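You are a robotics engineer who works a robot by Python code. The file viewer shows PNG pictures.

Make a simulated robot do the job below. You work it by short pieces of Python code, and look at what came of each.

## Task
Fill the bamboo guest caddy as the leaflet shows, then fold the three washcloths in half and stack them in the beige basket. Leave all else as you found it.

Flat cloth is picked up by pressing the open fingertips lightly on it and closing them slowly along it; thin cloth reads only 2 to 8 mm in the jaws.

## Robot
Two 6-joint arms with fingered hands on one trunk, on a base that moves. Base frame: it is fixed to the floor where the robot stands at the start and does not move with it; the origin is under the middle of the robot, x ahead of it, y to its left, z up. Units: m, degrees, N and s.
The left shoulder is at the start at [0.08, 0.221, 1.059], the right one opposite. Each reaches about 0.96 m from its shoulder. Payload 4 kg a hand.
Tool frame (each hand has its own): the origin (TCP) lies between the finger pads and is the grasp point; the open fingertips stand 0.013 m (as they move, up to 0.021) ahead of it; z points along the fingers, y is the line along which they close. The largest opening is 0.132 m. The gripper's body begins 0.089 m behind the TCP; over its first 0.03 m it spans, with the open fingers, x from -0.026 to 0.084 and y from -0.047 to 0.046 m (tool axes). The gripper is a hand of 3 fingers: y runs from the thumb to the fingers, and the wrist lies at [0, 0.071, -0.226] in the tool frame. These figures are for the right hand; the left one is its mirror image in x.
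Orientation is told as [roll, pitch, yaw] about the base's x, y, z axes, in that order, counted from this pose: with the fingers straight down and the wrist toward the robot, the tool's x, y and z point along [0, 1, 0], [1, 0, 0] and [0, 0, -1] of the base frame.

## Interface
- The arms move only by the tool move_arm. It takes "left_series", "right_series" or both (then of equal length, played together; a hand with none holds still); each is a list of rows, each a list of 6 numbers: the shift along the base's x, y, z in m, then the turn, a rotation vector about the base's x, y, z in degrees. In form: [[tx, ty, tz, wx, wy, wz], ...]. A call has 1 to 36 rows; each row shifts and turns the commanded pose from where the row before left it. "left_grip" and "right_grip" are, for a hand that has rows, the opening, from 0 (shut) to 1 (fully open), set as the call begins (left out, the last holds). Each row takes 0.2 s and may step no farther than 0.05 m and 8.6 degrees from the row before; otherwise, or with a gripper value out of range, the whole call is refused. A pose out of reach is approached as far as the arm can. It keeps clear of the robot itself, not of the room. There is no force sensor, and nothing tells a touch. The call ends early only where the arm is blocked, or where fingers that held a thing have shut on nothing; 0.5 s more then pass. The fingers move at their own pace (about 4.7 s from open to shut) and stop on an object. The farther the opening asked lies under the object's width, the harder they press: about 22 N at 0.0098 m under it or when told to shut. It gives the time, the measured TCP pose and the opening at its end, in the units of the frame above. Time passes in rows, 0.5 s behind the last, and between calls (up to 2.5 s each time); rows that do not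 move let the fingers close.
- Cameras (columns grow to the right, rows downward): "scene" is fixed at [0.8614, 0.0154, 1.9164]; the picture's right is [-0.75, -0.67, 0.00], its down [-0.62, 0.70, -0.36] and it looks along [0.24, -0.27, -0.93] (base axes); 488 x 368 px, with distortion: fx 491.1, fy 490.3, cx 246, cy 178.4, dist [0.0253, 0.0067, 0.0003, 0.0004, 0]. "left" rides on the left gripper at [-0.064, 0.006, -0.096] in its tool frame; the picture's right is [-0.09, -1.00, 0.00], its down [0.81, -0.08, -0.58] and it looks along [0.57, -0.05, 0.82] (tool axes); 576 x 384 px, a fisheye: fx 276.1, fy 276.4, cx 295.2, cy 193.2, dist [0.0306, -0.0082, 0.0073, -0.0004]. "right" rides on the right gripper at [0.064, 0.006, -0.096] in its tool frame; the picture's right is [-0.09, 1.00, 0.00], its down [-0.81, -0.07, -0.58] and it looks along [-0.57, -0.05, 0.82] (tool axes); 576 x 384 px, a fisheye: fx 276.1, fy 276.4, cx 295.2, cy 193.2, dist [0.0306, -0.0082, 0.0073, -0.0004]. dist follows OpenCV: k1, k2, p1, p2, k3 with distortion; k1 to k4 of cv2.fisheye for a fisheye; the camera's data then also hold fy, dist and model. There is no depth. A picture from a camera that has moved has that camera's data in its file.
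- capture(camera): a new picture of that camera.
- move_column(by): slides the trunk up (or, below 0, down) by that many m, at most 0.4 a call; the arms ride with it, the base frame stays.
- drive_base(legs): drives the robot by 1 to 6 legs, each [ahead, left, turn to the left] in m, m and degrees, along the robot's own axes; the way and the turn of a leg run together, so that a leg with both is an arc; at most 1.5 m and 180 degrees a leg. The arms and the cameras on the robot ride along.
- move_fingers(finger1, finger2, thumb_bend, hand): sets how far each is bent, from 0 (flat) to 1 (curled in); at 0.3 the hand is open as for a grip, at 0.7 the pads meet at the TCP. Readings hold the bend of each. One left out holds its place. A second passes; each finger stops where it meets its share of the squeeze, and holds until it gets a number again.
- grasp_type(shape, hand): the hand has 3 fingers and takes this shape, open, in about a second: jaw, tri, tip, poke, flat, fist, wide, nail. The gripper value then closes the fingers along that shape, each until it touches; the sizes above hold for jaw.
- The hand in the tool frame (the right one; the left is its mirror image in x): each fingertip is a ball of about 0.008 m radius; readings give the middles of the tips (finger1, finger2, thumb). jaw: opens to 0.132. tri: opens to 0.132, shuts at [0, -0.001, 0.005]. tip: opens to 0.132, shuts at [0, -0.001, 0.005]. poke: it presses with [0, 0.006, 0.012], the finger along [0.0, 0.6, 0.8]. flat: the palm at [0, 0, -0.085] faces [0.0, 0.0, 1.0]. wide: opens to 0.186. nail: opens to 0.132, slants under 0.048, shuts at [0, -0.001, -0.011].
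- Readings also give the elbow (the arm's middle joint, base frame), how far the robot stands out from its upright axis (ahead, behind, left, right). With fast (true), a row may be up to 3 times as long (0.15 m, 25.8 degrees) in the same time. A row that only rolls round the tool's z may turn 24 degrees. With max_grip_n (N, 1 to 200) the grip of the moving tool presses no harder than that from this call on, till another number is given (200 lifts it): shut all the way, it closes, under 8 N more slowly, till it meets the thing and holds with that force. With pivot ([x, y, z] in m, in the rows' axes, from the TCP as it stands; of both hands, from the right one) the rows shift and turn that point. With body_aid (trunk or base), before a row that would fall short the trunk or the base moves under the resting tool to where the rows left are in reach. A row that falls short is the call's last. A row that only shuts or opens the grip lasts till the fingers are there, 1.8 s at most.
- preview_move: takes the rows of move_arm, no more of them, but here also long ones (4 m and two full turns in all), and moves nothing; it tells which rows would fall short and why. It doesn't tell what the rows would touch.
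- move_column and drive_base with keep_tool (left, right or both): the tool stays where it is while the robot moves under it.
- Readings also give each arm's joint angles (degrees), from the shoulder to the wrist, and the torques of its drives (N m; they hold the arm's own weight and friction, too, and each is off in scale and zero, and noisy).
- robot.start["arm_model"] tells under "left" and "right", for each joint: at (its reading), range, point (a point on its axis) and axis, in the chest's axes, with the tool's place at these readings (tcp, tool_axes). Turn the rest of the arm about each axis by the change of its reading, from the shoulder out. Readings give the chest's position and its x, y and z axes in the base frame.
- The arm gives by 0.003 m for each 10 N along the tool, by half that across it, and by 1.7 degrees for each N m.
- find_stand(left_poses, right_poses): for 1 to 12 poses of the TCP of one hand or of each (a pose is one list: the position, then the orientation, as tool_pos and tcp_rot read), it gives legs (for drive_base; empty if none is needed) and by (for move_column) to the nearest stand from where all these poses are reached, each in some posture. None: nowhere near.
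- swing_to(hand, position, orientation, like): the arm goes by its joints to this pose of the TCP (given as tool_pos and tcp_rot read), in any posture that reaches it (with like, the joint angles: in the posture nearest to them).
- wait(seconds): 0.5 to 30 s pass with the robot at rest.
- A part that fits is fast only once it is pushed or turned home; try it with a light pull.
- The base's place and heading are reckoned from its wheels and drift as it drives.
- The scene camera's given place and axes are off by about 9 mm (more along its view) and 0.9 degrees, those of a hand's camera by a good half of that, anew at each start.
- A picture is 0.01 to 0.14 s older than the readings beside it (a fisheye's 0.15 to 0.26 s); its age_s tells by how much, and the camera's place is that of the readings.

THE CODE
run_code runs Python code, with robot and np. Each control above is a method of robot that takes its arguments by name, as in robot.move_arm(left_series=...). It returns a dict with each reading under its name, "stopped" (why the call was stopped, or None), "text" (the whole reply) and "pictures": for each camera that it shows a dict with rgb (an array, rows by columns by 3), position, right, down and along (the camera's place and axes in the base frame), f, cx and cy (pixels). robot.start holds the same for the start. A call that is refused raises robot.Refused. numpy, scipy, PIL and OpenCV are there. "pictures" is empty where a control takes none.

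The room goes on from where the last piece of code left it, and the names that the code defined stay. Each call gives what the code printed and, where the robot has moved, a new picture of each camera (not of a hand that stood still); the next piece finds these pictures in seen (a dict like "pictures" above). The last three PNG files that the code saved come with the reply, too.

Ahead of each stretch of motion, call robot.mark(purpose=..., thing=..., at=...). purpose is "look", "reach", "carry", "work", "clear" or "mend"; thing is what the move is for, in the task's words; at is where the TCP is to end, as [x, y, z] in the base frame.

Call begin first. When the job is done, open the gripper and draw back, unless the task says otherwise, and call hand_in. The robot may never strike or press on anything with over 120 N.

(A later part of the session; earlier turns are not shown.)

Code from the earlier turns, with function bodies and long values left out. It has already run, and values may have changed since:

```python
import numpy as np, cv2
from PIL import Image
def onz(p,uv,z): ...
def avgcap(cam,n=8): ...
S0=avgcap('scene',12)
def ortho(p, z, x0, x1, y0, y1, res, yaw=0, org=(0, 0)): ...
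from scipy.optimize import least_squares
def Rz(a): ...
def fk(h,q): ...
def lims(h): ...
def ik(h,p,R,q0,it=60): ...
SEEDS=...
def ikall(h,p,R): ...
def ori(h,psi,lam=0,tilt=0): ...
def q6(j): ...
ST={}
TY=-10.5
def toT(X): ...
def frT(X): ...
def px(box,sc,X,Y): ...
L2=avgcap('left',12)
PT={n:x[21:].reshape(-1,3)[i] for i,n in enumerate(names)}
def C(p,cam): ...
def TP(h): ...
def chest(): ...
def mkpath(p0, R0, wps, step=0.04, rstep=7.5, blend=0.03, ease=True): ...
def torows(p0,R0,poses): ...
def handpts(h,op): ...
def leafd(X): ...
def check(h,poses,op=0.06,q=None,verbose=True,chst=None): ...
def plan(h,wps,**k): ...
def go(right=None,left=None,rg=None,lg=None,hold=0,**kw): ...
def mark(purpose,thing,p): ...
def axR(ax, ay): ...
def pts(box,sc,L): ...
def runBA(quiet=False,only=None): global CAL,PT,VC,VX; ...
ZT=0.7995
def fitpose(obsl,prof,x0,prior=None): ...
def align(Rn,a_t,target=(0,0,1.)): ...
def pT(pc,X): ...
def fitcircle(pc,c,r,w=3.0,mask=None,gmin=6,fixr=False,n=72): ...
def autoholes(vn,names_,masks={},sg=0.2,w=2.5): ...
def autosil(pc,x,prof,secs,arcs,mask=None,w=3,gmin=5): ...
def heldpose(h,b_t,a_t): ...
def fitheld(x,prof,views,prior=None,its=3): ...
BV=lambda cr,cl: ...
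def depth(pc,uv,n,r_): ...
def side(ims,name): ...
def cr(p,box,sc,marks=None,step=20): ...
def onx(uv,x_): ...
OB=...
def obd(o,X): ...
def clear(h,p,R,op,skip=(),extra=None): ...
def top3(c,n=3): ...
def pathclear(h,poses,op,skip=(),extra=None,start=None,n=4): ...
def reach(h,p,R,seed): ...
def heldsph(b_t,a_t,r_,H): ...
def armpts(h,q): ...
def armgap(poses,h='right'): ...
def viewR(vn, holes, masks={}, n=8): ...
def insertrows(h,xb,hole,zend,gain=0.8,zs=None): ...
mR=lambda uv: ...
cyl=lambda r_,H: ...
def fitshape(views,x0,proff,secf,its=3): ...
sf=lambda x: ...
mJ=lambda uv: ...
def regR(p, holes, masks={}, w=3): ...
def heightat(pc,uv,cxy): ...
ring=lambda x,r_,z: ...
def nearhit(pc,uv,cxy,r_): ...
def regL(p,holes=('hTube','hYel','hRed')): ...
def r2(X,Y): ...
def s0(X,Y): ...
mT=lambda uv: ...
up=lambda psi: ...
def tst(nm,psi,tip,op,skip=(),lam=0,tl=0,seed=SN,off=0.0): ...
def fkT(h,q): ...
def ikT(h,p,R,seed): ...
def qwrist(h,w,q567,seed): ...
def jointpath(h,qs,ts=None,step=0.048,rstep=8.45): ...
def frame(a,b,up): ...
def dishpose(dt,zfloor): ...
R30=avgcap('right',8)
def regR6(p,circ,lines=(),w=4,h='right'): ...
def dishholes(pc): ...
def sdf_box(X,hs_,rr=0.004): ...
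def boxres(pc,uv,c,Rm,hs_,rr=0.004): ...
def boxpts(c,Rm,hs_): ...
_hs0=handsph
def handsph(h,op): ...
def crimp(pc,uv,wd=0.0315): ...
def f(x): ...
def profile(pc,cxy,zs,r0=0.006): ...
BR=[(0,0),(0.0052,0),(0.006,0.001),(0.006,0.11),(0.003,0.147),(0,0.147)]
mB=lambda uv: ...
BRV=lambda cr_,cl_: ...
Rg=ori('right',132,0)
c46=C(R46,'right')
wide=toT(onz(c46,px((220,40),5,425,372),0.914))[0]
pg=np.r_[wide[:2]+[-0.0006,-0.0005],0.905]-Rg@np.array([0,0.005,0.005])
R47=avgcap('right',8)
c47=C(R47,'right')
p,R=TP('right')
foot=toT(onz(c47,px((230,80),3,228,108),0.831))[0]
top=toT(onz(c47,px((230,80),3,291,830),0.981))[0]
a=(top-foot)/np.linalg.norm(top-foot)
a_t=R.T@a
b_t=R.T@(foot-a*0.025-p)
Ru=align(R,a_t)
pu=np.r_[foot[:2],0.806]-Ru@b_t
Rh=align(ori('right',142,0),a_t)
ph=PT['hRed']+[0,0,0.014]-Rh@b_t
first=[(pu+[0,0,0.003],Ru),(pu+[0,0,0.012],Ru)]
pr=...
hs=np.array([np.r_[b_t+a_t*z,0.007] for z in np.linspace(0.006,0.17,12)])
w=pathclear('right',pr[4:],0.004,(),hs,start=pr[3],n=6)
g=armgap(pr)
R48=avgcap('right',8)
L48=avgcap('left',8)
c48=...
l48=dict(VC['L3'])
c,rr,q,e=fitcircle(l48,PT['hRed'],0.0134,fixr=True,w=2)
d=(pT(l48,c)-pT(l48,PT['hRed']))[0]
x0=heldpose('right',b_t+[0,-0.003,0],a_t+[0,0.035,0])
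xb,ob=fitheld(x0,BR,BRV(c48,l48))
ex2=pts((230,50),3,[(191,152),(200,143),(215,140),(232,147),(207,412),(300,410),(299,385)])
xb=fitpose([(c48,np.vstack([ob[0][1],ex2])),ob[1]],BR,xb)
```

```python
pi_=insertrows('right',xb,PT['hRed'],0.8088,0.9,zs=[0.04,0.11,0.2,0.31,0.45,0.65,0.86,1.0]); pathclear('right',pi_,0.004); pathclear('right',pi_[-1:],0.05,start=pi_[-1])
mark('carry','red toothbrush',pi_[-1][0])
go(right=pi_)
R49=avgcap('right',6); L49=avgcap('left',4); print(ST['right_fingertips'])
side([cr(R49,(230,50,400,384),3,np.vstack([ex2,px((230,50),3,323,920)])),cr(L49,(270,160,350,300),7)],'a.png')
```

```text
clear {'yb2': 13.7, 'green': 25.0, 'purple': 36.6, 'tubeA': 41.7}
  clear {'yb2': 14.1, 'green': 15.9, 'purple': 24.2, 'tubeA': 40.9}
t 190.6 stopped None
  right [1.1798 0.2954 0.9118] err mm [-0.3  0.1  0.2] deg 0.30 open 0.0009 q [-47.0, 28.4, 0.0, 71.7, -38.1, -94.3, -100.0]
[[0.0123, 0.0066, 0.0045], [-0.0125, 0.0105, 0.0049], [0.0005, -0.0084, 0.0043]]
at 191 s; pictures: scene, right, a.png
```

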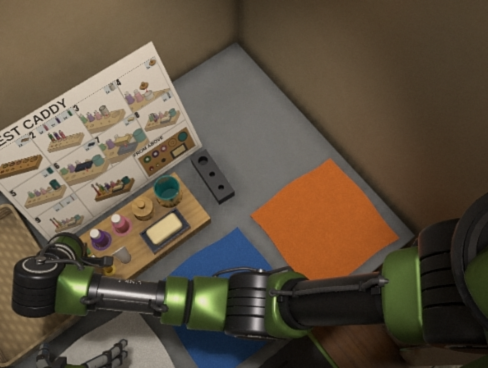

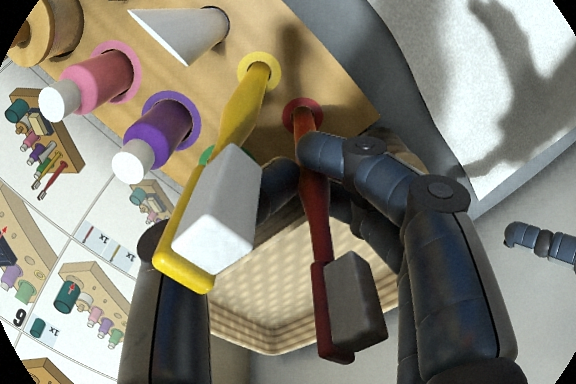

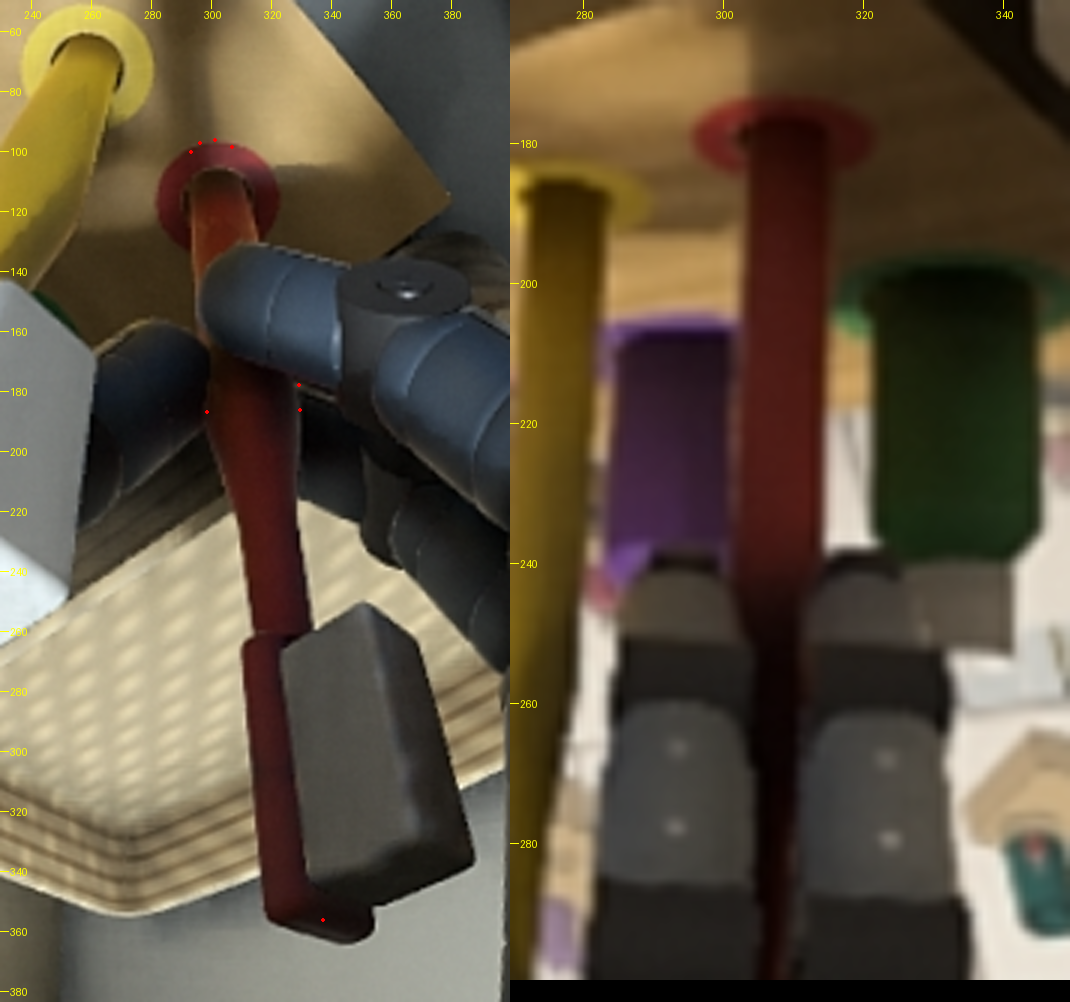

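```python
p,R=TP('right')
mark('clear','red toothbrush',p+[0,0,0.1])
go(right=[],rg=0.38,hold=1)
R50=avgcap('right',6); L50=avgcap('left',6)
side([cr(L2,(365,10,560,235),4),cr(L50,(340,40,576,250),4)],'a.png')
side([cr(R50,(0,0,576,384),2)],'b.png')
```

```text
t 192.6 stopped None
  right [1.1798 0.2955 0.9118]  open 0.0503 q [-47.0, 28.4, 0.0, 71.7, -38.1, -94.3, -100.0]
at 193 s; pictures: scene, right, a.png, b.png
```

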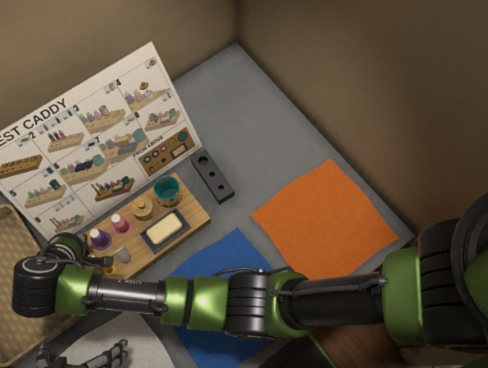

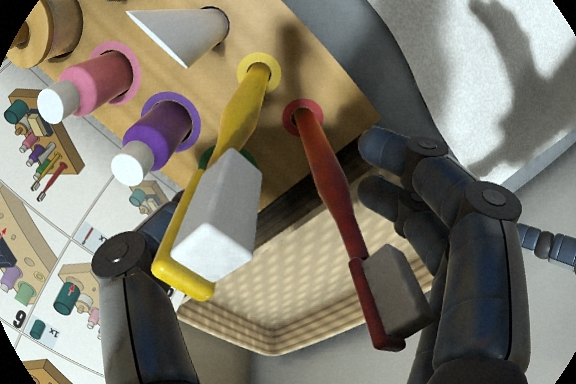

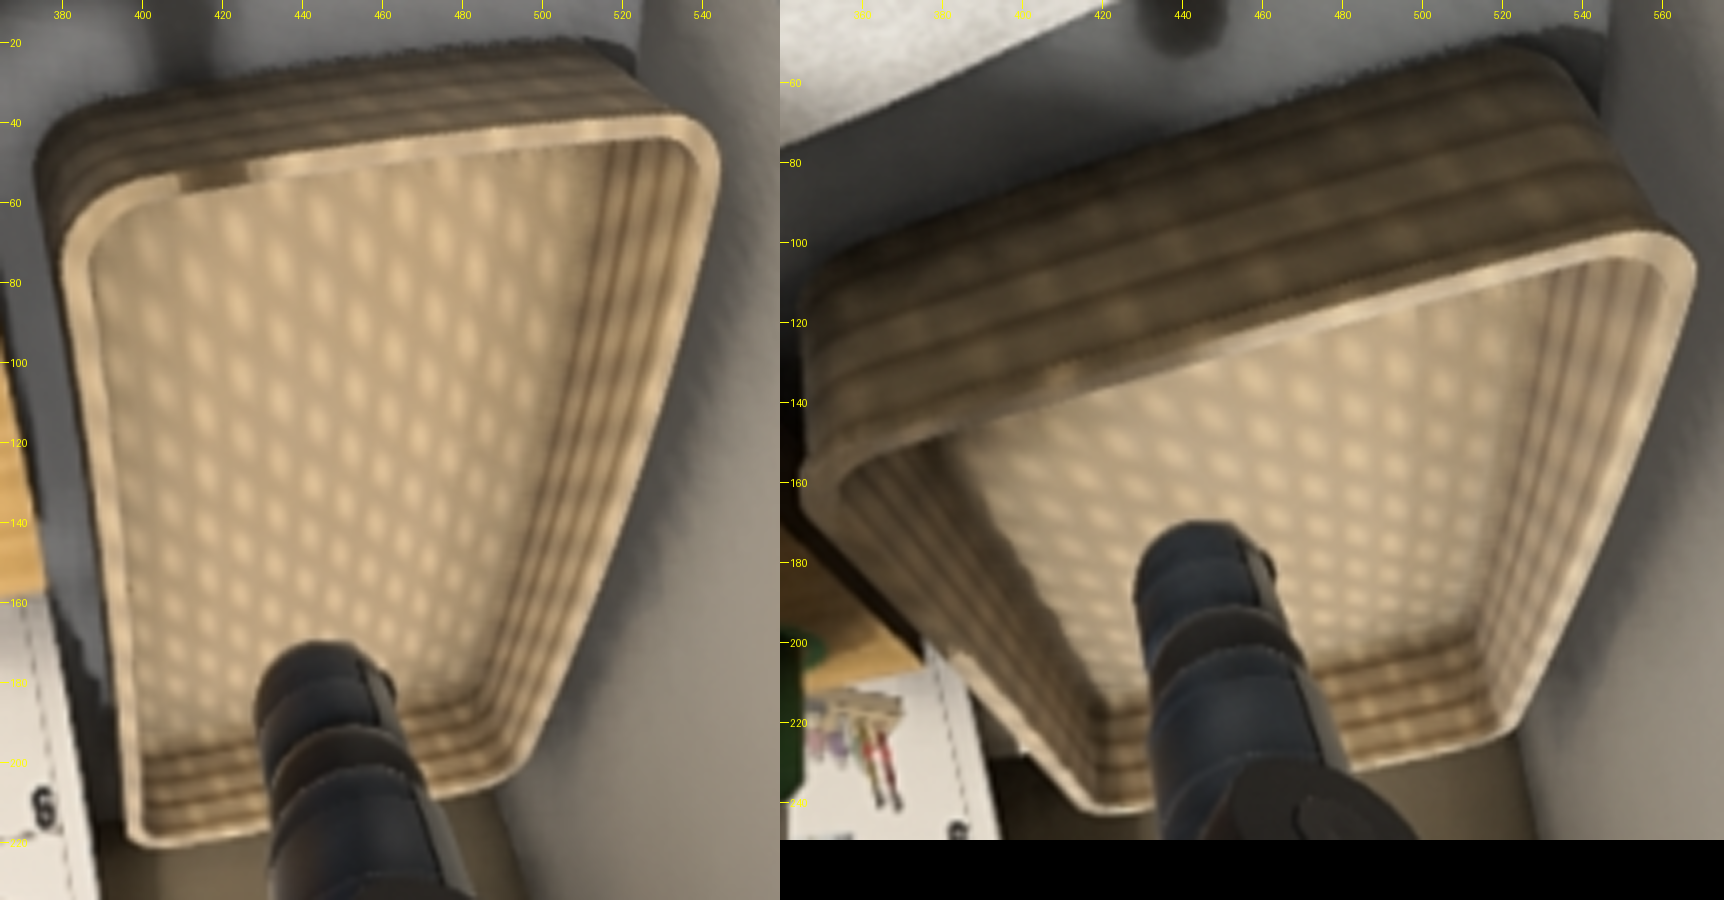

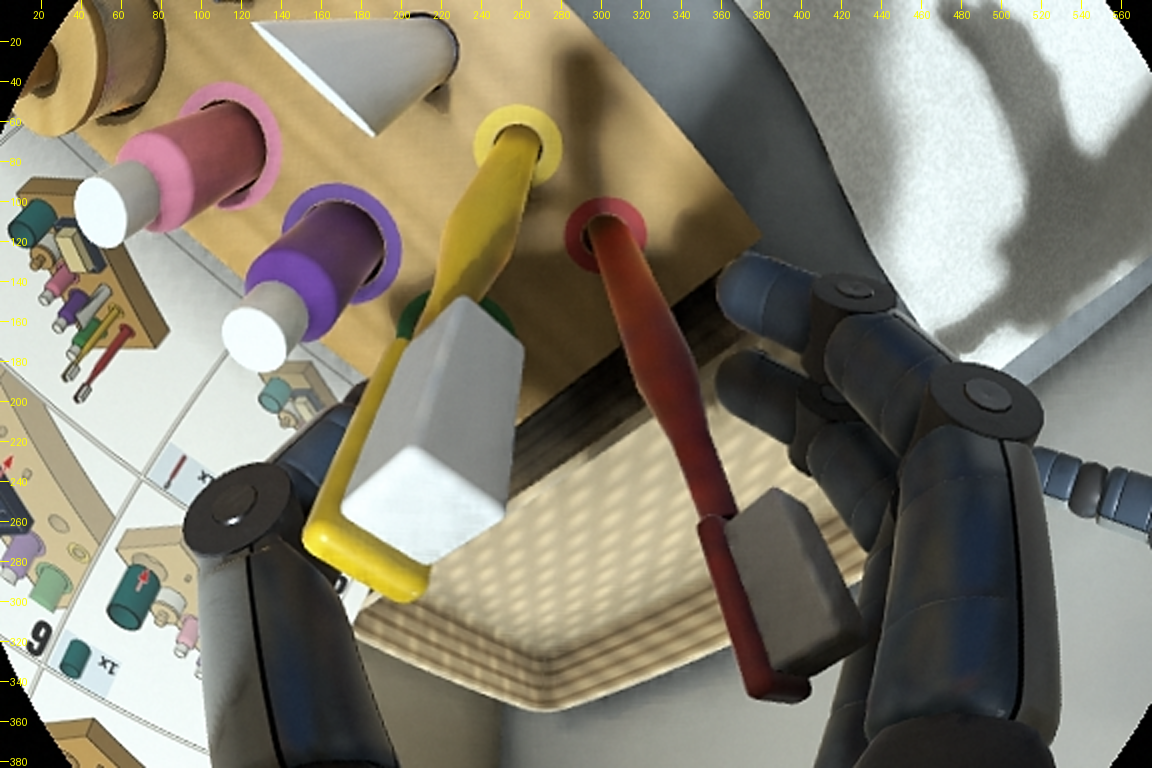

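```python
l50=dict(VC['L3']); l50['rgb']=L50['rgb']; l50['cx']+=-0.75; l50['cy']+=0.5; c50=C(R50,'right')
A=lambda L:pts((365,10),4,L); B=lambda L:pts((340,40),4,[(x-780,y) for x,y in L])
rim_out=[(VC['L2'],A([(300,156),(450,136),(620,117),(700,125),(719,180),(690,320),(620,540),(540,750),(470,792),(230,840),(150,848),(125,820),(108,600),(80,380),(62,260),(100,195)])),
(l50,B([(1250,335),(1450,275),(1620,232),(1695,265),(1660,390),(1580,590),(1515,730),(1400,760),(1110,815),(1020,740),(900,610),(802,480)])),
(c50,pts((0,0),2,[(356,628),(440,675),(540,711),(640,680),(720,650)])),
(VC['S'],[(79,310),(60,277),(30,233),(12,206.5),(60,337),(30,356)])]
def rrect(X,c,ang,a,b,rr):
    Y=(X[:,:2]-c)@Rz(ang)[:2,:2]; D=np.abs(Y)-np.array([a-rr,b-rr]); return np.linalg.norm(np.maximum(D,0),axis=1)+np.minimum(D.max(1),0)-rr
def f(x): return np.concatenate([rrect(toT(onz(pc,uv,x[6])),x[:2],x[2],x[3],x[4],x[5])*1000 for pc,uv in rim_out])
so=least_squares(f,[1.28,0.44,0,0.155,0.09,0.02,0.86],x_scale=[.001,.001,1,.001,.001,.001,.001],loss='soft_l1'); print(so.x,so.fun.round(1)); BK=so.x
inn=[(VC['L2'],A([(300,178),(450,158),(620,140),(690,190),(660,320),(90,270),(105,400),(128,650)])),(l50,B([(1250,360),(1450,298),(1655,330),(1580,540),(840,490)]))]
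print('wall',[ (rrect(toT(onz(pc,uv,BK[6])),BK[:2],*BK[2:6])*1000).round(1) for pc,uv in inn])
fl=[(VC['L2'],A([(600,200),(570,380),(520,570),(485,680),(430,703),(200,752)])),(l50,B([(1545,320),(1515,470),(1478,620),(1380,652),(1110,712),(1040,600),(960,460)])),(c50,pts((0,0),2,[(440,620),(535,660),(640,628)]))]
for z in(0.800,0.804,0.808): print('floor',z,[ (rrect(toT(onz(pc,uv,z)),BK[:2],*BK[2:6])*1000).round(0) for pc,uv in fl])
print('left table edge',toT(onz(VC['L2'],A([(640,20),(638,60)]),ZT)),toT(onz(l50,B([(1610,10),(1607,60)]),ZT)))
Image.fromarray(np.hstack([ortho(VC['S']|{'rgb':S0['rgb']},0.803,0.78,1.15,-0.36,0.3,0.0008,TY),])).save('a.png')
Image.fromarray(np.hstack([ortho(l50,0.803,0.78,1.15,0.2,0.56,0.0008,TY),ortho(C(R30,'right'),0.803,0.78,1.15,-0.1,0.56,0.0008,TY)])).save('b.png')
```

```text
[ 1.2878  0.4422 -0.4063  0.1539  0.0918  0.0197  0.8532] [-0.4 -0.4  0.4 -0.8 -0.4  1.1  0.   1.6  0.3  3.   0.9  1.4 -0.1 -0.7 -1.  -0.1 -1.7 -0.  -0.3  0.1  0.6 -0.3  1.9 -2.7  2.  -0.8 -0.7 -0.4 -9.  -0.3 -2.7
 -5.4 -0.9  4.6  3.2  0.7 -0.5 17.7 12.6]
wall [array([ -6.2,  -6.3,  -6. ,  -9.8, -10.2,  -7.4,  -6.4,  -4.9]), array([-8.9, -6.4, -5.6, -7.2, -8.7])]
floor 0.8 [array([ 0.,  1.,  0.,  6.,  7., 13.]), array([  0.,  -1.,  12.,  17.,  23., -11., -14.]), array([20., 19., 16.])]
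floor 0.804 [array([-3., -2., -3., -0.,  1.,  6.]), array([ -2.,  -3.,   2.,   5.,  11., -13., -16.]), array([14., 11., 10.])]
floor 0.808 [array([-6., -5., -6., -6., -5.,  0.]), array([ -5.,  -5.,  -5.,  -6.,  -1., -15., -18.]), array([8., 3., 4.])]
left table edge [[1.133  0.542  0.7995]
 [1.1456 0.5427 0.7995]] [[1.1379 0.5438 0.7995]
 [1.1513 0.5439 0.7995]]
at 193 s; pictures: a.png, b.png
```

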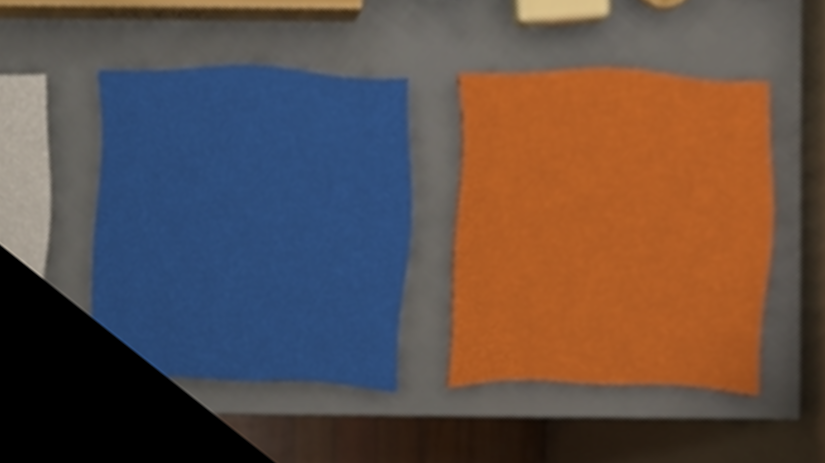

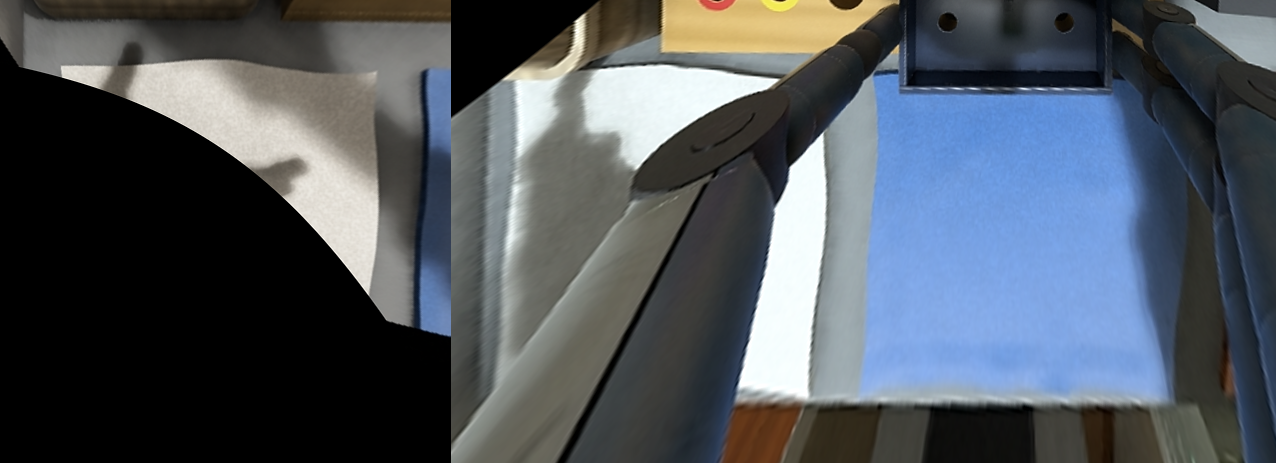

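```python
import inspect
print(OB)
print(TP('right')); print(TP('left'))
```

```text
{'pink': ('cyl', 1.2418, 0.1841, 0.015, 0.901), 'holder': ('box', 1.222, -0.053, 0.068, 0.024, 0.832, -4.7), 'caddy': ('box', 1.2085, 0.1745, 0.072, 0.16, 0.8377, 0.55), 'basket': ('box', 1.275, 0.44, 0.155, 0.095, 0.86, 0), 'purple': ('cyl', 1.2423, 0.2379, 0.015, 0.901), 'green': ('cyl', 1.2425, 0.2916, 0.015, 0.901), 'jar': ('cyl', 1.2413, 0.1235, 0.024, 0.874), 'knob': ('cyl', 1.2413, 0.1235, 0.009, 0.894), 'tum': ('cyl', 1.2364, 0.0573, 0.029, 0.89), 'dish': ('box', 1.1697, 0.115, 0.0275, 0.05, 0.858, -0.5), 'soap': ('box', 1.17, 0.115, 0.02, 0.0365, 0.872, -0.5), 'tubeA': ('box', 1.1757, 0.2173, 0.002, 0.016, 0.9125, 0), 'tubeB': ('box', 1.1757, 0.2173, 0.005, 0.0145, 0.895, 0), 'tubeC': ('cyl', 1.1757, 0.2173, 0.011, 0.87), 'yb2': ('cyl', 1.174, 0.259, 0.009, 0.986)}
(array([1.1798, 0.2955, 0.9118]), array([[-0.6131, -0.7898, -0.0195],
       [-0.79  ,  0.6126,  0.0261],
       [-0.0087,  0.0314, -0.9995]]))
(array([1.0545, 0.375 , 0.9156]), array([[ 0.6652, -0.6401,  0.3843],
       [-0.5531, -0.7683, -0.3222],
       [ 0.5015,  0.0017, -0.8652]]))
at 193 s; pictures: none, as the robot has not moved
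```

```python
p,R=TP('right')
y=R[:,1].copy(); y[2]=0; y/=np.linalg.norm(y)
pe=p+np.array([0,0,0.105])+0.011*y
ps=plan('right',[(p+np.array([0,0,0.05])+0.007*y,None),(pe,None)],step=0.03)
check('right',ps,0.05); armgap(ps)
mark('clear','red toothbrush',pe)
r=go(right=ps)
```

```text
right 5 rows {'err': 0.0, 'marg': 8.181, 'wallR': 0.369, 'wallL': 0.135, 'leaf': 0.129, 'dq': 3.5, 'elbz': 1.098, 'mj': (4, 4)} q [ -48.   32.   83.  -40. -107. -109.] elb [0.9  0.1  1.13] wr [1.12 0.34 1.24]
  gap to other arm 0.084
t 194.2 stopped None
  right [1.1717 0.3017 1.0164] err mm [ 0.6 -0.5 -0.4] deg 0.25 open 0.0502 q [-48.1, 31.6, 0.0, 84.2, -40.2, -107.0, -109.1]
at 194 s; pictures: scene, right
```

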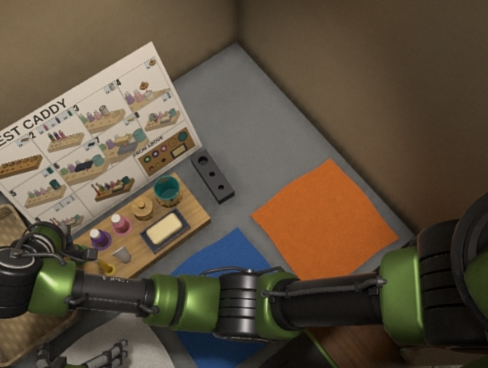

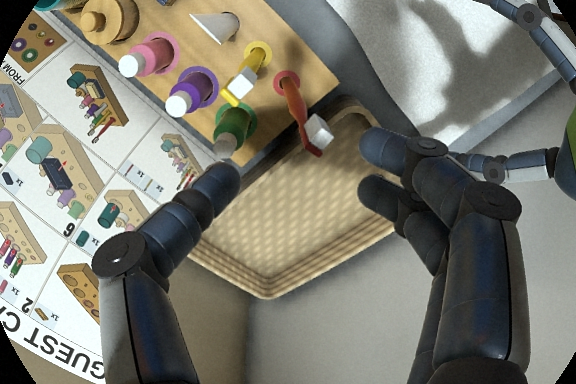

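```python
OB['rb2']=('cyl',1.17,0.305,0.014,0.986)
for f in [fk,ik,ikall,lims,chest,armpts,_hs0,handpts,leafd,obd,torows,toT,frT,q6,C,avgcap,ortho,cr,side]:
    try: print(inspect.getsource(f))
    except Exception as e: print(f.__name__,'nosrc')
import json
print(json.dumps(robot.start['arm_model']['right'],default=lambda o:np.array(o).tolist()))
print({k:v for k,v in ST.items()})
print(robot.start.get('stands out'))
```

```text
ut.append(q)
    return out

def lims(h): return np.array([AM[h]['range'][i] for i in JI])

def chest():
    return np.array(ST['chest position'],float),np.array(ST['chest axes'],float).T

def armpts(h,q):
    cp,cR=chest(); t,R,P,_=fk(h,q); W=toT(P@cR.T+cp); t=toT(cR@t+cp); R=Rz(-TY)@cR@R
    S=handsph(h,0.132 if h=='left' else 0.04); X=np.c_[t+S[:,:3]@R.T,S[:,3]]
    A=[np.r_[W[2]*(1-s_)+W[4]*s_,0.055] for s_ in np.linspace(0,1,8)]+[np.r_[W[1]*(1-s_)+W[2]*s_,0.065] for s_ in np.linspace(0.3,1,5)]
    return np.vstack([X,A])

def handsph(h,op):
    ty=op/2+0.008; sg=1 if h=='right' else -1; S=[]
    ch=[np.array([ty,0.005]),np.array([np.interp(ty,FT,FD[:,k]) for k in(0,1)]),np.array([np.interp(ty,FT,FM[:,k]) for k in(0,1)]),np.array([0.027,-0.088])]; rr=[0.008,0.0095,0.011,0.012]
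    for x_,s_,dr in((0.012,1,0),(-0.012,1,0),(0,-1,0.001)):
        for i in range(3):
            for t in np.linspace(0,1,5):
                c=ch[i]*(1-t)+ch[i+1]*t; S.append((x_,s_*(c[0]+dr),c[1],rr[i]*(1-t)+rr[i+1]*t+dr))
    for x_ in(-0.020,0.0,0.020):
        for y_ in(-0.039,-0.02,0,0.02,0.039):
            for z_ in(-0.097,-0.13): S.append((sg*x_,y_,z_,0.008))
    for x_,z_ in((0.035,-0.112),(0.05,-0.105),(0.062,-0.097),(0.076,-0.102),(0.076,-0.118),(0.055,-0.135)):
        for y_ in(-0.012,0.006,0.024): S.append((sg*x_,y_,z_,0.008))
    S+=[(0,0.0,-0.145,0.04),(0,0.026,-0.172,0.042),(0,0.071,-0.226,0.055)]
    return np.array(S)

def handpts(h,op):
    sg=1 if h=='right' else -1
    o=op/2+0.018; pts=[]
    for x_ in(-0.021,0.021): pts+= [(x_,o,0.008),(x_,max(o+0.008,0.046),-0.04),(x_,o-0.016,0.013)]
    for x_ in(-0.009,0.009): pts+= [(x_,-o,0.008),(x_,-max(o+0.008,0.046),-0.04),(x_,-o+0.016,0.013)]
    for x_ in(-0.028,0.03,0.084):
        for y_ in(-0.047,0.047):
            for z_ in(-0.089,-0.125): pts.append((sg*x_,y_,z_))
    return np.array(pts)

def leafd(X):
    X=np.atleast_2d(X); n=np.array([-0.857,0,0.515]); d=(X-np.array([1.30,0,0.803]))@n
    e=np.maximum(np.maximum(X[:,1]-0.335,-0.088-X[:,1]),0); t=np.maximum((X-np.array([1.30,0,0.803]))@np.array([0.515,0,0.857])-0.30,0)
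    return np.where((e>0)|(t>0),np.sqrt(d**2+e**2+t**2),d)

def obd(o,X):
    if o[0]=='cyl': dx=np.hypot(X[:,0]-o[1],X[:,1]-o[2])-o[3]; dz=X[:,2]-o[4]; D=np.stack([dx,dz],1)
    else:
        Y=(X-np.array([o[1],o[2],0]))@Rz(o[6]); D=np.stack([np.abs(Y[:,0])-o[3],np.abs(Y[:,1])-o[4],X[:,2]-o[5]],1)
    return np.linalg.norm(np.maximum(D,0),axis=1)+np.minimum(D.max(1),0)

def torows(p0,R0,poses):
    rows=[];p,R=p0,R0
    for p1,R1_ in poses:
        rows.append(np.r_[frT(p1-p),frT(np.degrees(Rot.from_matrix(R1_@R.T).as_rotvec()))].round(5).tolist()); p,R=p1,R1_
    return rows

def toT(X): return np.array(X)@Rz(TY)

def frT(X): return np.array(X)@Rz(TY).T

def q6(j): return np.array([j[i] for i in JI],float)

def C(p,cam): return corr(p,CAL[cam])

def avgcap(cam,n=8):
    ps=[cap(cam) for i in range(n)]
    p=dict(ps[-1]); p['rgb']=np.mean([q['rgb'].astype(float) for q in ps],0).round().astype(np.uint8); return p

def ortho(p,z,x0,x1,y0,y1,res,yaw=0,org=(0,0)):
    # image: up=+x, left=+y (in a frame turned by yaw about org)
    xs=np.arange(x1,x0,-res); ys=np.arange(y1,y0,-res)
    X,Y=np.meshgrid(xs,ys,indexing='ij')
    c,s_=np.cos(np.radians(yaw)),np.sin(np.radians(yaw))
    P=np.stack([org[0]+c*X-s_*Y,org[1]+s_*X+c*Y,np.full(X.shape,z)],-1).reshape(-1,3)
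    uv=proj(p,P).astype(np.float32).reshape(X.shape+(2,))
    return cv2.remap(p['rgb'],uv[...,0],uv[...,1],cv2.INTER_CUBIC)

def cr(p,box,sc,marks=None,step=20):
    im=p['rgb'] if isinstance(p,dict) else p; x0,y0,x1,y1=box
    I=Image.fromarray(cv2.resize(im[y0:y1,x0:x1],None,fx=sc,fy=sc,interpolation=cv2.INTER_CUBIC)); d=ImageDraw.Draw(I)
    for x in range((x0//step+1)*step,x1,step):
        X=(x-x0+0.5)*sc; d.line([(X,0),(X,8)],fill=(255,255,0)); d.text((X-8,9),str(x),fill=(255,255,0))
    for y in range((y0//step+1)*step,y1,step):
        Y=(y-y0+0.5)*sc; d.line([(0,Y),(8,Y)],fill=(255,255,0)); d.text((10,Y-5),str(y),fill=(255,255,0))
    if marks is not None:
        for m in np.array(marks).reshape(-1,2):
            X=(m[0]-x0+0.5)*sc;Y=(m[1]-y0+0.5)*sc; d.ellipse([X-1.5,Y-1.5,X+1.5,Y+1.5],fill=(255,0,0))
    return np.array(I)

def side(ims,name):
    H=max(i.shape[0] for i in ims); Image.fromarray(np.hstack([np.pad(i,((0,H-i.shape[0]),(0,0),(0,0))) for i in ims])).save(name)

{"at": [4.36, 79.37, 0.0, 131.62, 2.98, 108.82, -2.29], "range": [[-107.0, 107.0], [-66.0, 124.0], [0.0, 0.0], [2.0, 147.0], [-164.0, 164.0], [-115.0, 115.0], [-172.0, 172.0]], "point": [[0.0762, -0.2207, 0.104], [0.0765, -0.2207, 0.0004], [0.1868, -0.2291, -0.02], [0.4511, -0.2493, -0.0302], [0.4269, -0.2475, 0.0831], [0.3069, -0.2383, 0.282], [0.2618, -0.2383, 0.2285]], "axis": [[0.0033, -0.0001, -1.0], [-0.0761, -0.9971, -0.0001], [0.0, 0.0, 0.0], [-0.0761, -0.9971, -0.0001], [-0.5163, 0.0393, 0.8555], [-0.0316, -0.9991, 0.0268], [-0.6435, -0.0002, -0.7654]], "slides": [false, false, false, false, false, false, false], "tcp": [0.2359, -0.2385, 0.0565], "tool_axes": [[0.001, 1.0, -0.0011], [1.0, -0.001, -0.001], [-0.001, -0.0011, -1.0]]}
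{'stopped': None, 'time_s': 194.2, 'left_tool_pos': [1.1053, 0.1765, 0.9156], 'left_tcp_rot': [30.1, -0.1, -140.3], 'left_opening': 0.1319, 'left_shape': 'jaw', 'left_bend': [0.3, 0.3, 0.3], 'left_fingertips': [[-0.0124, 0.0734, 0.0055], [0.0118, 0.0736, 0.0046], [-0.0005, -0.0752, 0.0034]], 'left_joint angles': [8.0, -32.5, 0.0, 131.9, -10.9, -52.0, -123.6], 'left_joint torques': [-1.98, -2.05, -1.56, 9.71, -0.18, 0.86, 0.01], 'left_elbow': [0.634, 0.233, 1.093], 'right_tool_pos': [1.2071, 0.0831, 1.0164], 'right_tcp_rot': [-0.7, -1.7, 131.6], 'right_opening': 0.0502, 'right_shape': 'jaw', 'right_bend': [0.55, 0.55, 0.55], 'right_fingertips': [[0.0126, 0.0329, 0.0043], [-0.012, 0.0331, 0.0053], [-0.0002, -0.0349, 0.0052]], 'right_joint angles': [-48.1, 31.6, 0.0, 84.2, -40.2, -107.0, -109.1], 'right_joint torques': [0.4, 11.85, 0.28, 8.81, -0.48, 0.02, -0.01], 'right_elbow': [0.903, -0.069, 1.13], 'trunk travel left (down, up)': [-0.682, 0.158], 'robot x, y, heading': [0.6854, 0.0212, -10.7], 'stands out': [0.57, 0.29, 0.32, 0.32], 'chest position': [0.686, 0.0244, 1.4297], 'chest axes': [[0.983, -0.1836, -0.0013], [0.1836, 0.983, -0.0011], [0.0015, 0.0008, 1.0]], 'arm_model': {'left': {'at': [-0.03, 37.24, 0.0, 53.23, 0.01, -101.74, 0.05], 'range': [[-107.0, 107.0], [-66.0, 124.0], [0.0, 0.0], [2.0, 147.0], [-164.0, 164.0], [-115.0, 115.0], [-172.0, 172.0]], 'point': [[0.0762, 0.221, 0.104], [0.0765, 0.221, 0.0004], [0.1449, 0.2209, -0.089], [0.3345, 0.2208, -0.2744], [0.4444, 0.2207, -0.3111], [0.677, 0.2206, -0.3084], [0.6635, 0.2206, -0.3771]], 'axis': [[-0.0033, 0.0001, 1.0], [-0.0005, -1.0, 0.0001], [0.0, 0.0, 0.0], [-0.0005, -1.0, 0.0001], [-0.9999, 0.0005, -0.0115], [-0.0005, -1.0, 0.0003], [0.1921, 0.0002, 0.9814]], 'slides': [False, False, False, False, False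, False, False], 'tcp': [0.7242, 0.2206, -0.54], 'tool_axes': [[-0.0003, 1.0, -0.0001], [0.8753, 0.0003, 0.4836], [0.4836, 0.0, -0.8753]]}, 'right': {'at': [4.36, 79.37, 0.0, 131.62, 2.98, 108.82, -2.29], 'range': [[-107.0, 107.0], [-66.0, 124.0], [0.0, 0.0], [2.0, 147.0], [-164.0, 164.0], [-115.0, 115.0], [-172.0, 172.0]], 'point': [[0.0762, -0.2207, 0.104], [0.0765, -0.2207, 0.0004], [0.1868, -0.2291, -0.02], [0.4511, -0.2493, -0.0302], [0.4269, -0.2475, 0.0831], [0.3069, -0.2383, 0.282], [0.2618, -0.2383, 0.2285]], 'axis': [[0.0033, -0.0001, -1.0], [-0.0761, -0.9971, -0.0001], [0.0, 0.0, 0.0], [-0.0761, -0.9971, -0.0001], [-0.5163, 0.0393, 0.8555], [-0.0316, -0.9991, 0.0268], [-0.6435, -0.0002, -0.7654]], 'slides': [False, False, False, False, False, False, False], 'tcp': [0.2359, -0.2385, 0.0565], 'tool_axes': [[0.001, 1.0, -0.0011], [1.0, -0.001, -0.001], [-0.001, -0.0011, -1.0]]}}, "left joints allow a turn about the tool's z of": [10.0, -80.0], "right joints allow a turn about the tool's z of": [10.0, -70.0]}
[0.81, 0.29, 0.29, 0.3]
at 194 s; pictures: none, as the robot has not moved
```

```python
S=dict(VC['S']); S['rgb']=avgcap('scene',8)['rgb']
L=C(avgcap('left',6),'left'); Rr=C(avgcap('right',6),'right')
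Image.fromarray(cr(S,(150,130,440,368),4)).save('s1.png')
Image.fromarray(cv2.resize(L['rgb'],None,fx=2,fy=2,interpolation=cv2.INTER_CUBIC)).save('l1.png')
Image.fromarray(ortho(VC['S'],0.803,0.75,1.55,-0.4,0.6,0.001,TY)).save('o1.png')
```

```text
at 194 s; pictures: s1.png, l1.png, o1.png
```

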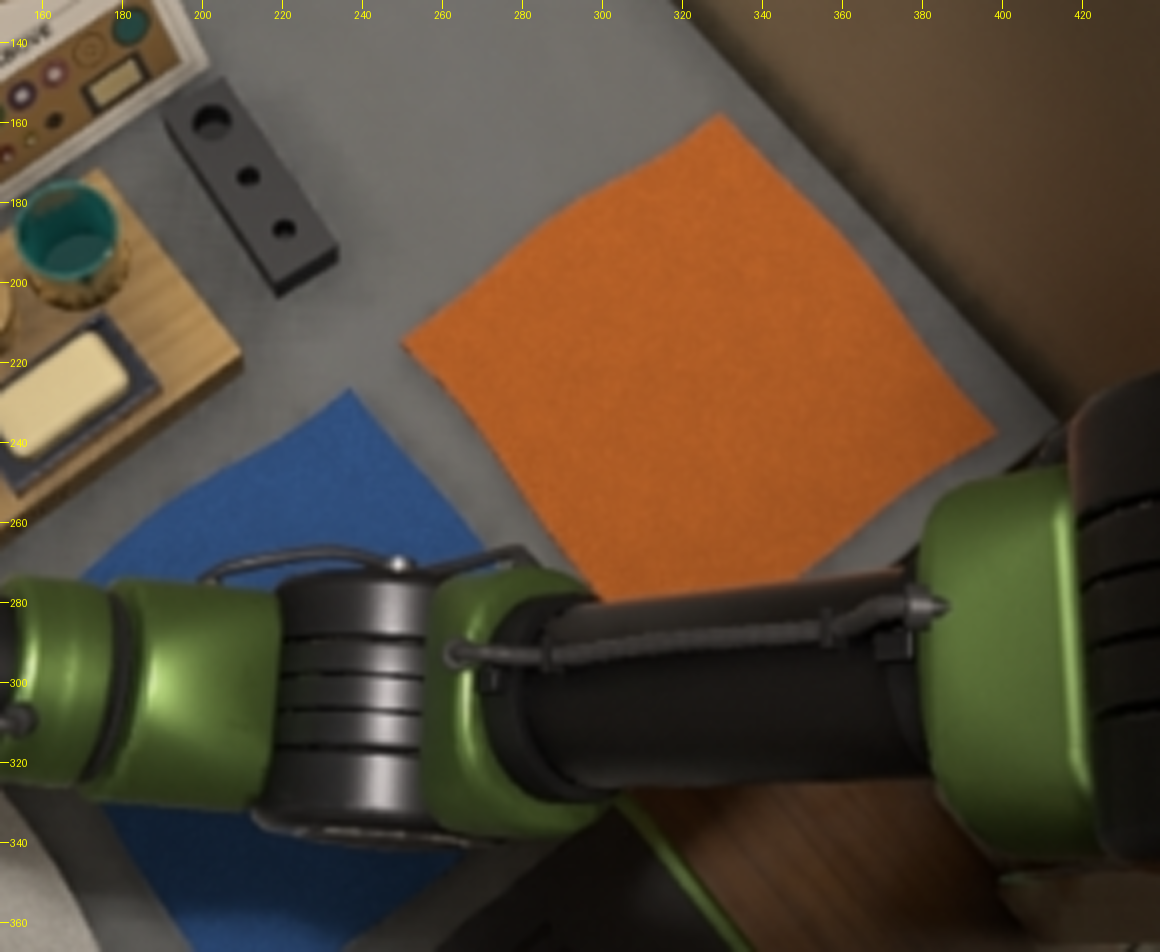

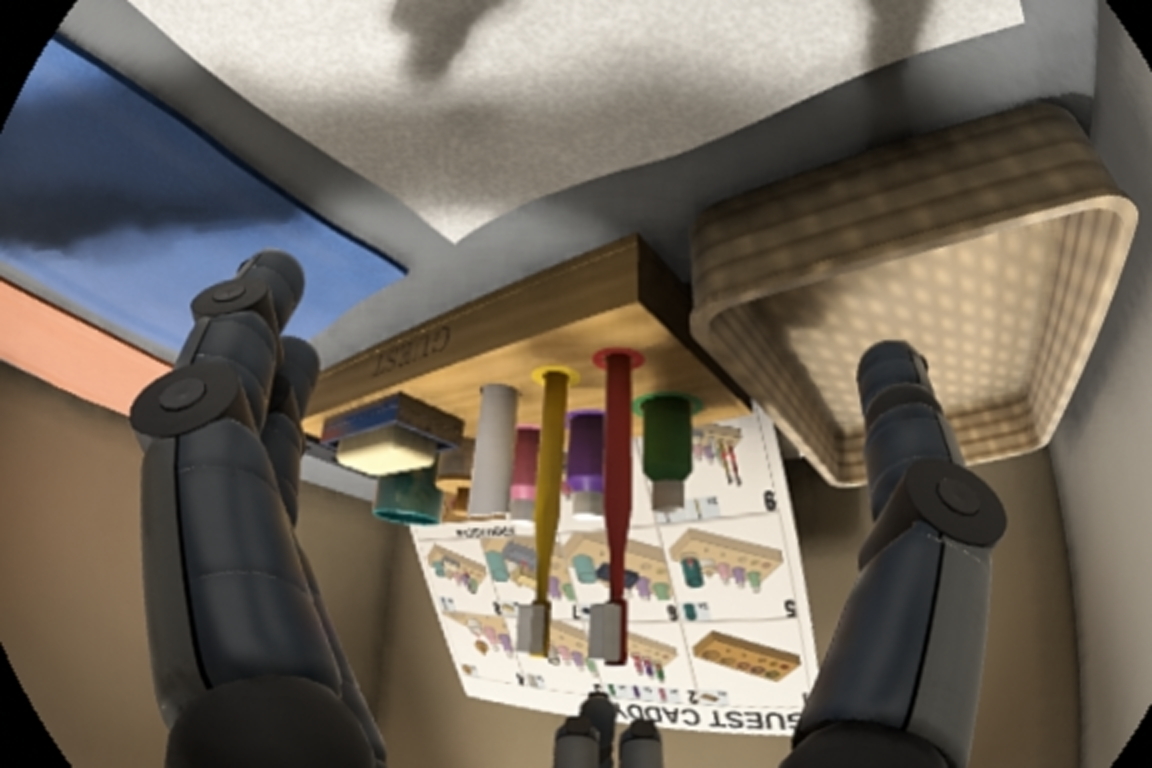

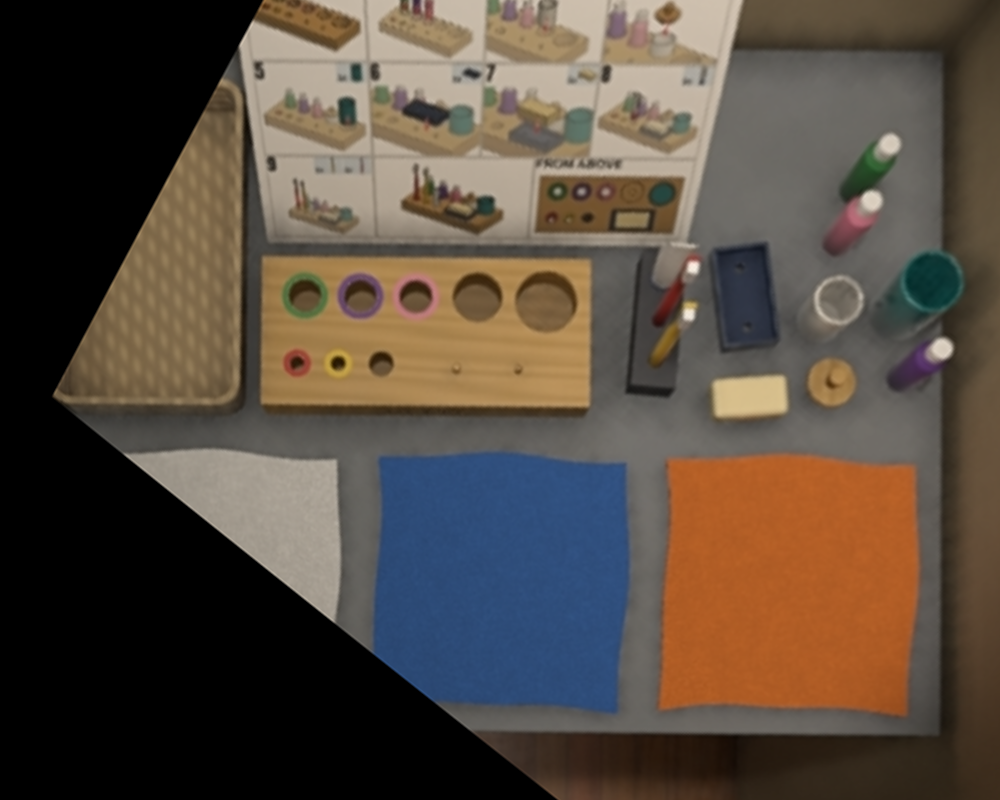

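```python
import time, itertools
# base outline from the scene picture
for z in (0.2,0.3,0.4):
    print(z,[toT(onz(S,np.array(p_,float),z)).round(3).tolist() for p_ in [(305,328),(337,367),(262,367),(285,345)]])
def basketd(X):
    # distance to hollow basket (walls+floor)
    Y=X[:,:2]-np.array([1.288,0.442]); q_=np.abs(Y)-np.array([0.154-0.02,0.092-0.02])
    sd=np.linalg.norm(np.maximum(q_,0),axis=1)+np.minimum(q_.max(1),0)-0.02
    dw=np.abs(sd+0.004)-0.004; dz=X[:,2]-0.856
    return np.where(dz>0,np.hypot(np.maximum(dw,0),dz),dw)
def chT(u,v,z,hd): return (np.array([u,v,z]),Rz(hd))
def ikc(h,ch,p,R,q): return ik(h,ch[1].T@(np.array(p)-ch[0]),ch[1].T@R,q,it=40)
def iks(h,ch,p,R): return ikall(h,ch[1].T@(np.array(p)-ch[0]),ch[1].T@R)
HS={}
def body(h,ch,q,op):
    t,R,P,_=fk(h,q); W=P@ch[1].T+ch[0]; t=ch[1]@t+ch[0]; R=ch[1]@R
    k=(h,round(op,3))
    if k not in HS: HS[k]=handsph(h,op)
    Sx=HS[k]; X=np.c_[t+Sx[:,:3]@R.T,Sx[:,3]]
    A=[np.r_[W[2]*(1-s_)+W[4]*s_,0.055] for s_ in np.linspace(0,1,8)]+[np.r_[W[1]*(1-s_)+W[2]*s_,0.065] for s_ in np.linspace(0.3,1,5)]
    return np.vstack([X,A]),W
def envc(B):
    X=B[:,:3]; r_=B[:,3]; out={k:(obd(o,X)-r_).min() for k,o in OB.items() if k!='basket'}
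    out['basket']=(basketd(X)-r_).min(); m=X[:,0]>0.5
    out['wallR']=(X[m,1]-r_[m]).min()+0.345; out['wallL']=0.541-(X[m,1]+r_[m]).max(); out['leaf']=(leafd(X)-r_).min(); out['back']=1.497-(X[:,0]+r_).max()
    return out
def gap(A,B): return (np.linalg.norm(A[:,None,:3]-B[None,:,:3],axis=2)-A[:,None,3]-B[None,:,3]).min()
def marg(h,q):
    L_=lims(h); return min((q-L_[:,0]).min(),(L_[:,1]-q).min())
print(len(SEEDS))
t0=time.time()
for hd,bu,bv in [(0,0.67,0.147),(0,0.71,0.2),(15,0.70,0.15),(30,0.68,0.1)]:
  for z in (1.3,1.45):
    ch=chT(bu,bv,z,hd)
    for h,u_ in (('right',1.365),('left',1.195),('left',1.365),('right',1.195)):
        o=[]
        for psi in(-90,90):
            for q in iks(h,ch,(u_,0.465,0.825),ori(h,psi)):
                B,W=body(h,ch,q,0.04); e=envc(B); k=min(e,key=e.get)
                o.append((psi,q.round(0).astype(int).tolist(),k,round(e[k],3)))
        print(hd,bu,bv,z,h,u_,o)
print(time.time()-t0)
```

```text
0.2 [[[0.799, -0.091, 0.2]], [[0.643, -0.094, 0.2]], [[0.794, 0.098, 0.2]], [[0.8, -0.004, 0.2]]]
0.3 [[[0.802, -0.077, 0.3]], [[0.655, -0.079, 0.3]], [[0.798, 0.102, 0.3]], [[0.803, 0.006, 0.3]]]
0.4 [[[0.805, -0.062, 0.4]], [[0.667, -0.064, 0.4]], [[0.801, 0.106, 0.4]], [[0.805, 0.015, 0.4]]]
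9
0 0.67 0.147 1.3 right 1.365 []
0 0.67 0.147 1.3 left 1.195 [(-90, [3, 13, 101, -42, -106, -109], 'basket', np.float64(0.003)), (-90, [3, 13, 101, 138, 106, 71], 'basket', np.float64(0.003))]
0 0.67 0.147 1.3 left 1.365 [(-90, [2, 41, 57, -40, -94, -97], 'basket', np.float64(0.003)), (-90, [2, 41, 57, 140, 94, 83], 'basket', np.float64(0.003)), (90, [15, 46, 47, 39, -102, 80], 'wallL', np.float64(-0.05)), (90, [15, 46, 47, -141, 102, -100], 'wallL', np.float64(-0.05))]
0 0.67 0.147 1.3 right 1.195 [(-90, [-46, 48, 43, 30, -64, 130], 'basket', np.float64(0.003)), (-90, [-46, 48, 43, -150, 64, -50], 'basket', np.float64(0.003))]
0 0.67 0.147 1.45 right 1.365 []
0 0.67 0.147 1.45 left 1.195 [(-90, [3, 11, 79, -40, -88, -93], 'basket', np.float64(0.003)), (-90, [3, 11, 79, 140, 88, 87], 'basket', np.float64(0.003)), (90, [21, 16, 72, 38, -102, 73], 'wallL', np.float64(-0.05)), (90, [21, 16, 72, -142, 102, -107], 'wallL', np.float64(-0.05))]
0 0.67 0.147 1.45 left 1.365 []
0 0.67 0.147 1.45 right 1.195 []
0 0.71 0.2 1.3 right 1.365 []
0 0.71 0.2 1.3 left 1.195 [(-90, [-4, 7, 109, -44, -112, -105], 'basket', np.float64(0.003)), (-90, [-4, 7, 109, 136, 112, 75], 'basket', np.float64(0.003))]
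0 0.71 0.2 1.3 left 1.365 [(-90, [-3, 33, 70, -41, -102, -97], 'basket', np.float64(0.003)), (-90, [-3, 33, 70, 139, 102, 83], 'basket', np.float64(0.003)), (90, [11, 35, 67, 41, -106, 89], 'wallL', np.float64(-0.05)), (90, [11, 35, 67, -139, 106, -91], 'wallL', np.float64(-0.05))]
0 0.71 0.2 1.3 right 1.195 [(-90, [-46, 34, 69, 28, -74, 135], 'basket', np.float64(0.003)), (-90, [-46, 34, 69, -152, 74, -45], 'basket', np.float64(0.003))]
0 0.71 0.2 1.45 right 1.365 []
0 0.71 0.2 1.45 left 1.195 [(-90, [-4, 4, 87, -40, -94, -88], 'basket', np.float64(0.003)), (-90, [-4, 4, 87, 140, 94, 92], 'basket', np.float64(0.003)), (90, [16, 7, 84, 39, -101, 78], 'wallL', np.float64(-0.05)), (90, [16, 7, 84, -141, 101, -102], 'wallL', np.float64(-0.05))]
0 0.71 0.2 1.45 left 1.365 [(-90, [-3, 37, 37, -41, -80, -78], 'basket', np.float64(0.003)), (-90, [-3, 37, 37, 139, 80, 102], 'basket', np.float64(0.003)), (90, [11, 41, 30, 39, -83, 70], 'wallL', np.float64(-0.05)), (90, [11, 41, 30, -141, 83, -110], 'wallL', np.float64(-0.05))]
0 0.71 0.2 1.45 right 1.195 [(-90, [-46, 39, 35, 37, -49, 117], 'basket', np.float64(0.003)), (-90, [-46, 39, 35, -143, 49, -63], 'basket', np.float64(0.003))]
15 0.7 0.15 1.3 right 1.365 []
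15 0.7 0.15 1.3 left 1.195 [(-90, [-14, 17, 95, -42, -106, -106], 'basket', np.float64(0.003)), (-90, [-14, 17, 95, 138, 106, 74], 'basket', np.float64(0.003))]
15 0.7 0.15 1.3 left 1.365 [(-90, [-14, 48, 43, -40, -91, -92], 'basket', np.float64(0.003)), (-90, [-14, 48, 43, 140, 91, 88], 'basket', np.float64(0.003)), (90, [-2, 54, 31, 39, -95, 77], 'wallL', np.float64(-0.05)), (90, [-2, 54, 31, -141, 95, -103], 'wallL', np.float64(-0.05))]
15 0.7 0.15 1.3 right 1.195 [(-90, [-35, 31, 73, 25, -73, 140], 'rb2', np.float64(0.002)), (-90, [-35, 31, 73, -155, 73, -40], 'rb2', np.float64(0.002))]
15 0.7 0.15 1.45 right 1.365 []
15 0.7 0.15 1.45 left 1.195 [(-90, [-14, 15, 72, -40, -88, -90], 'basket', np.float64(0.003)), (-90, [-14, 15, 73, 140, 88, 90], 'basket', np.float64(0.003)), (90, [3, 20, 66, 38, -98, 74], 'wallL', np.float64(-0.05)), (90, [3, 20, 66, -142, 98, -106], 'wallL', np.float64(-0.05))]
15 0.7 0.15 1.45 left 1.365 []
15 0.7 0.15 1.45 right 1.195 [(-90, [-35, 34, 43, 33, -49, 125], 'basket', np.float64(0.003)), (-90, [-35, 34, 43, -147, 49, -55], 'basket', np.float64(0.003))]
30 0.68 0.1 1.3 right 1.365 [(-90, [-11, 64, 12, 37, -53, 115], 'basket', np.float64(0.003)), (-90, [-11, 64, 12, -143, 53, -65], 'basket', np.float64(0.003))]
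30 0.68 0.1 1.3 left 1.195 [(-90, [-23, 30, 75, -40, -98, -105], 'basket', np.float64(0.003)), (-90, [-23, 30, 75, 140, 98, 75], 'basket', np.float64(0.003)), (90, [-10, 36, 65, 40, -112, 82], 'wallL', np.float64(-0.05)), (90, [-10, 36, 65, -140, 112, -98], 'wallL', np.float64(-0.05))]
30 0.68 0.1 1.3 left 1.365 []
30 0.68 0.1 1.3 right 1.195 [(-90, [-23, 30, 75, 24, -73, 143], 'rb2', np.float64(-0.002)), (-90, [-23, 30, 75, -156, 73, -37], 'rb2', np.float64(-0.002))]
30 0.68 0.1 1.45 right 1.365 []
30 0.68 0.1 1.45 left 1.195 [(-90, [-23, 33, 46, -41, -77, -88], 'basket', np.float64(0.003)), (-90, [-23, 33, 46, 139, 77, 92], 'basket', np.float64(0.003)), (90, [-10, 45, 23, 37, -86, 61], 'wallL', np.float64(-0.05)), (90, [-10, 45, 24, -143, 86, -119], 'wallL', np.float64(-0.05))]
30 0.68 0.1 1.45 left 1.365 []
30 0.68 0.1 1.45 right 1.195 [(-90, [-23, 32, 47, 31, -49, 129], 'basket', np.float64(0.003)), (-90, [-23, 32, 47, -149, 49, -51], 'basket', np.float64(0.003))]
6.301316738128662
at 194 s; pictures: none, as the robot has not moved
```

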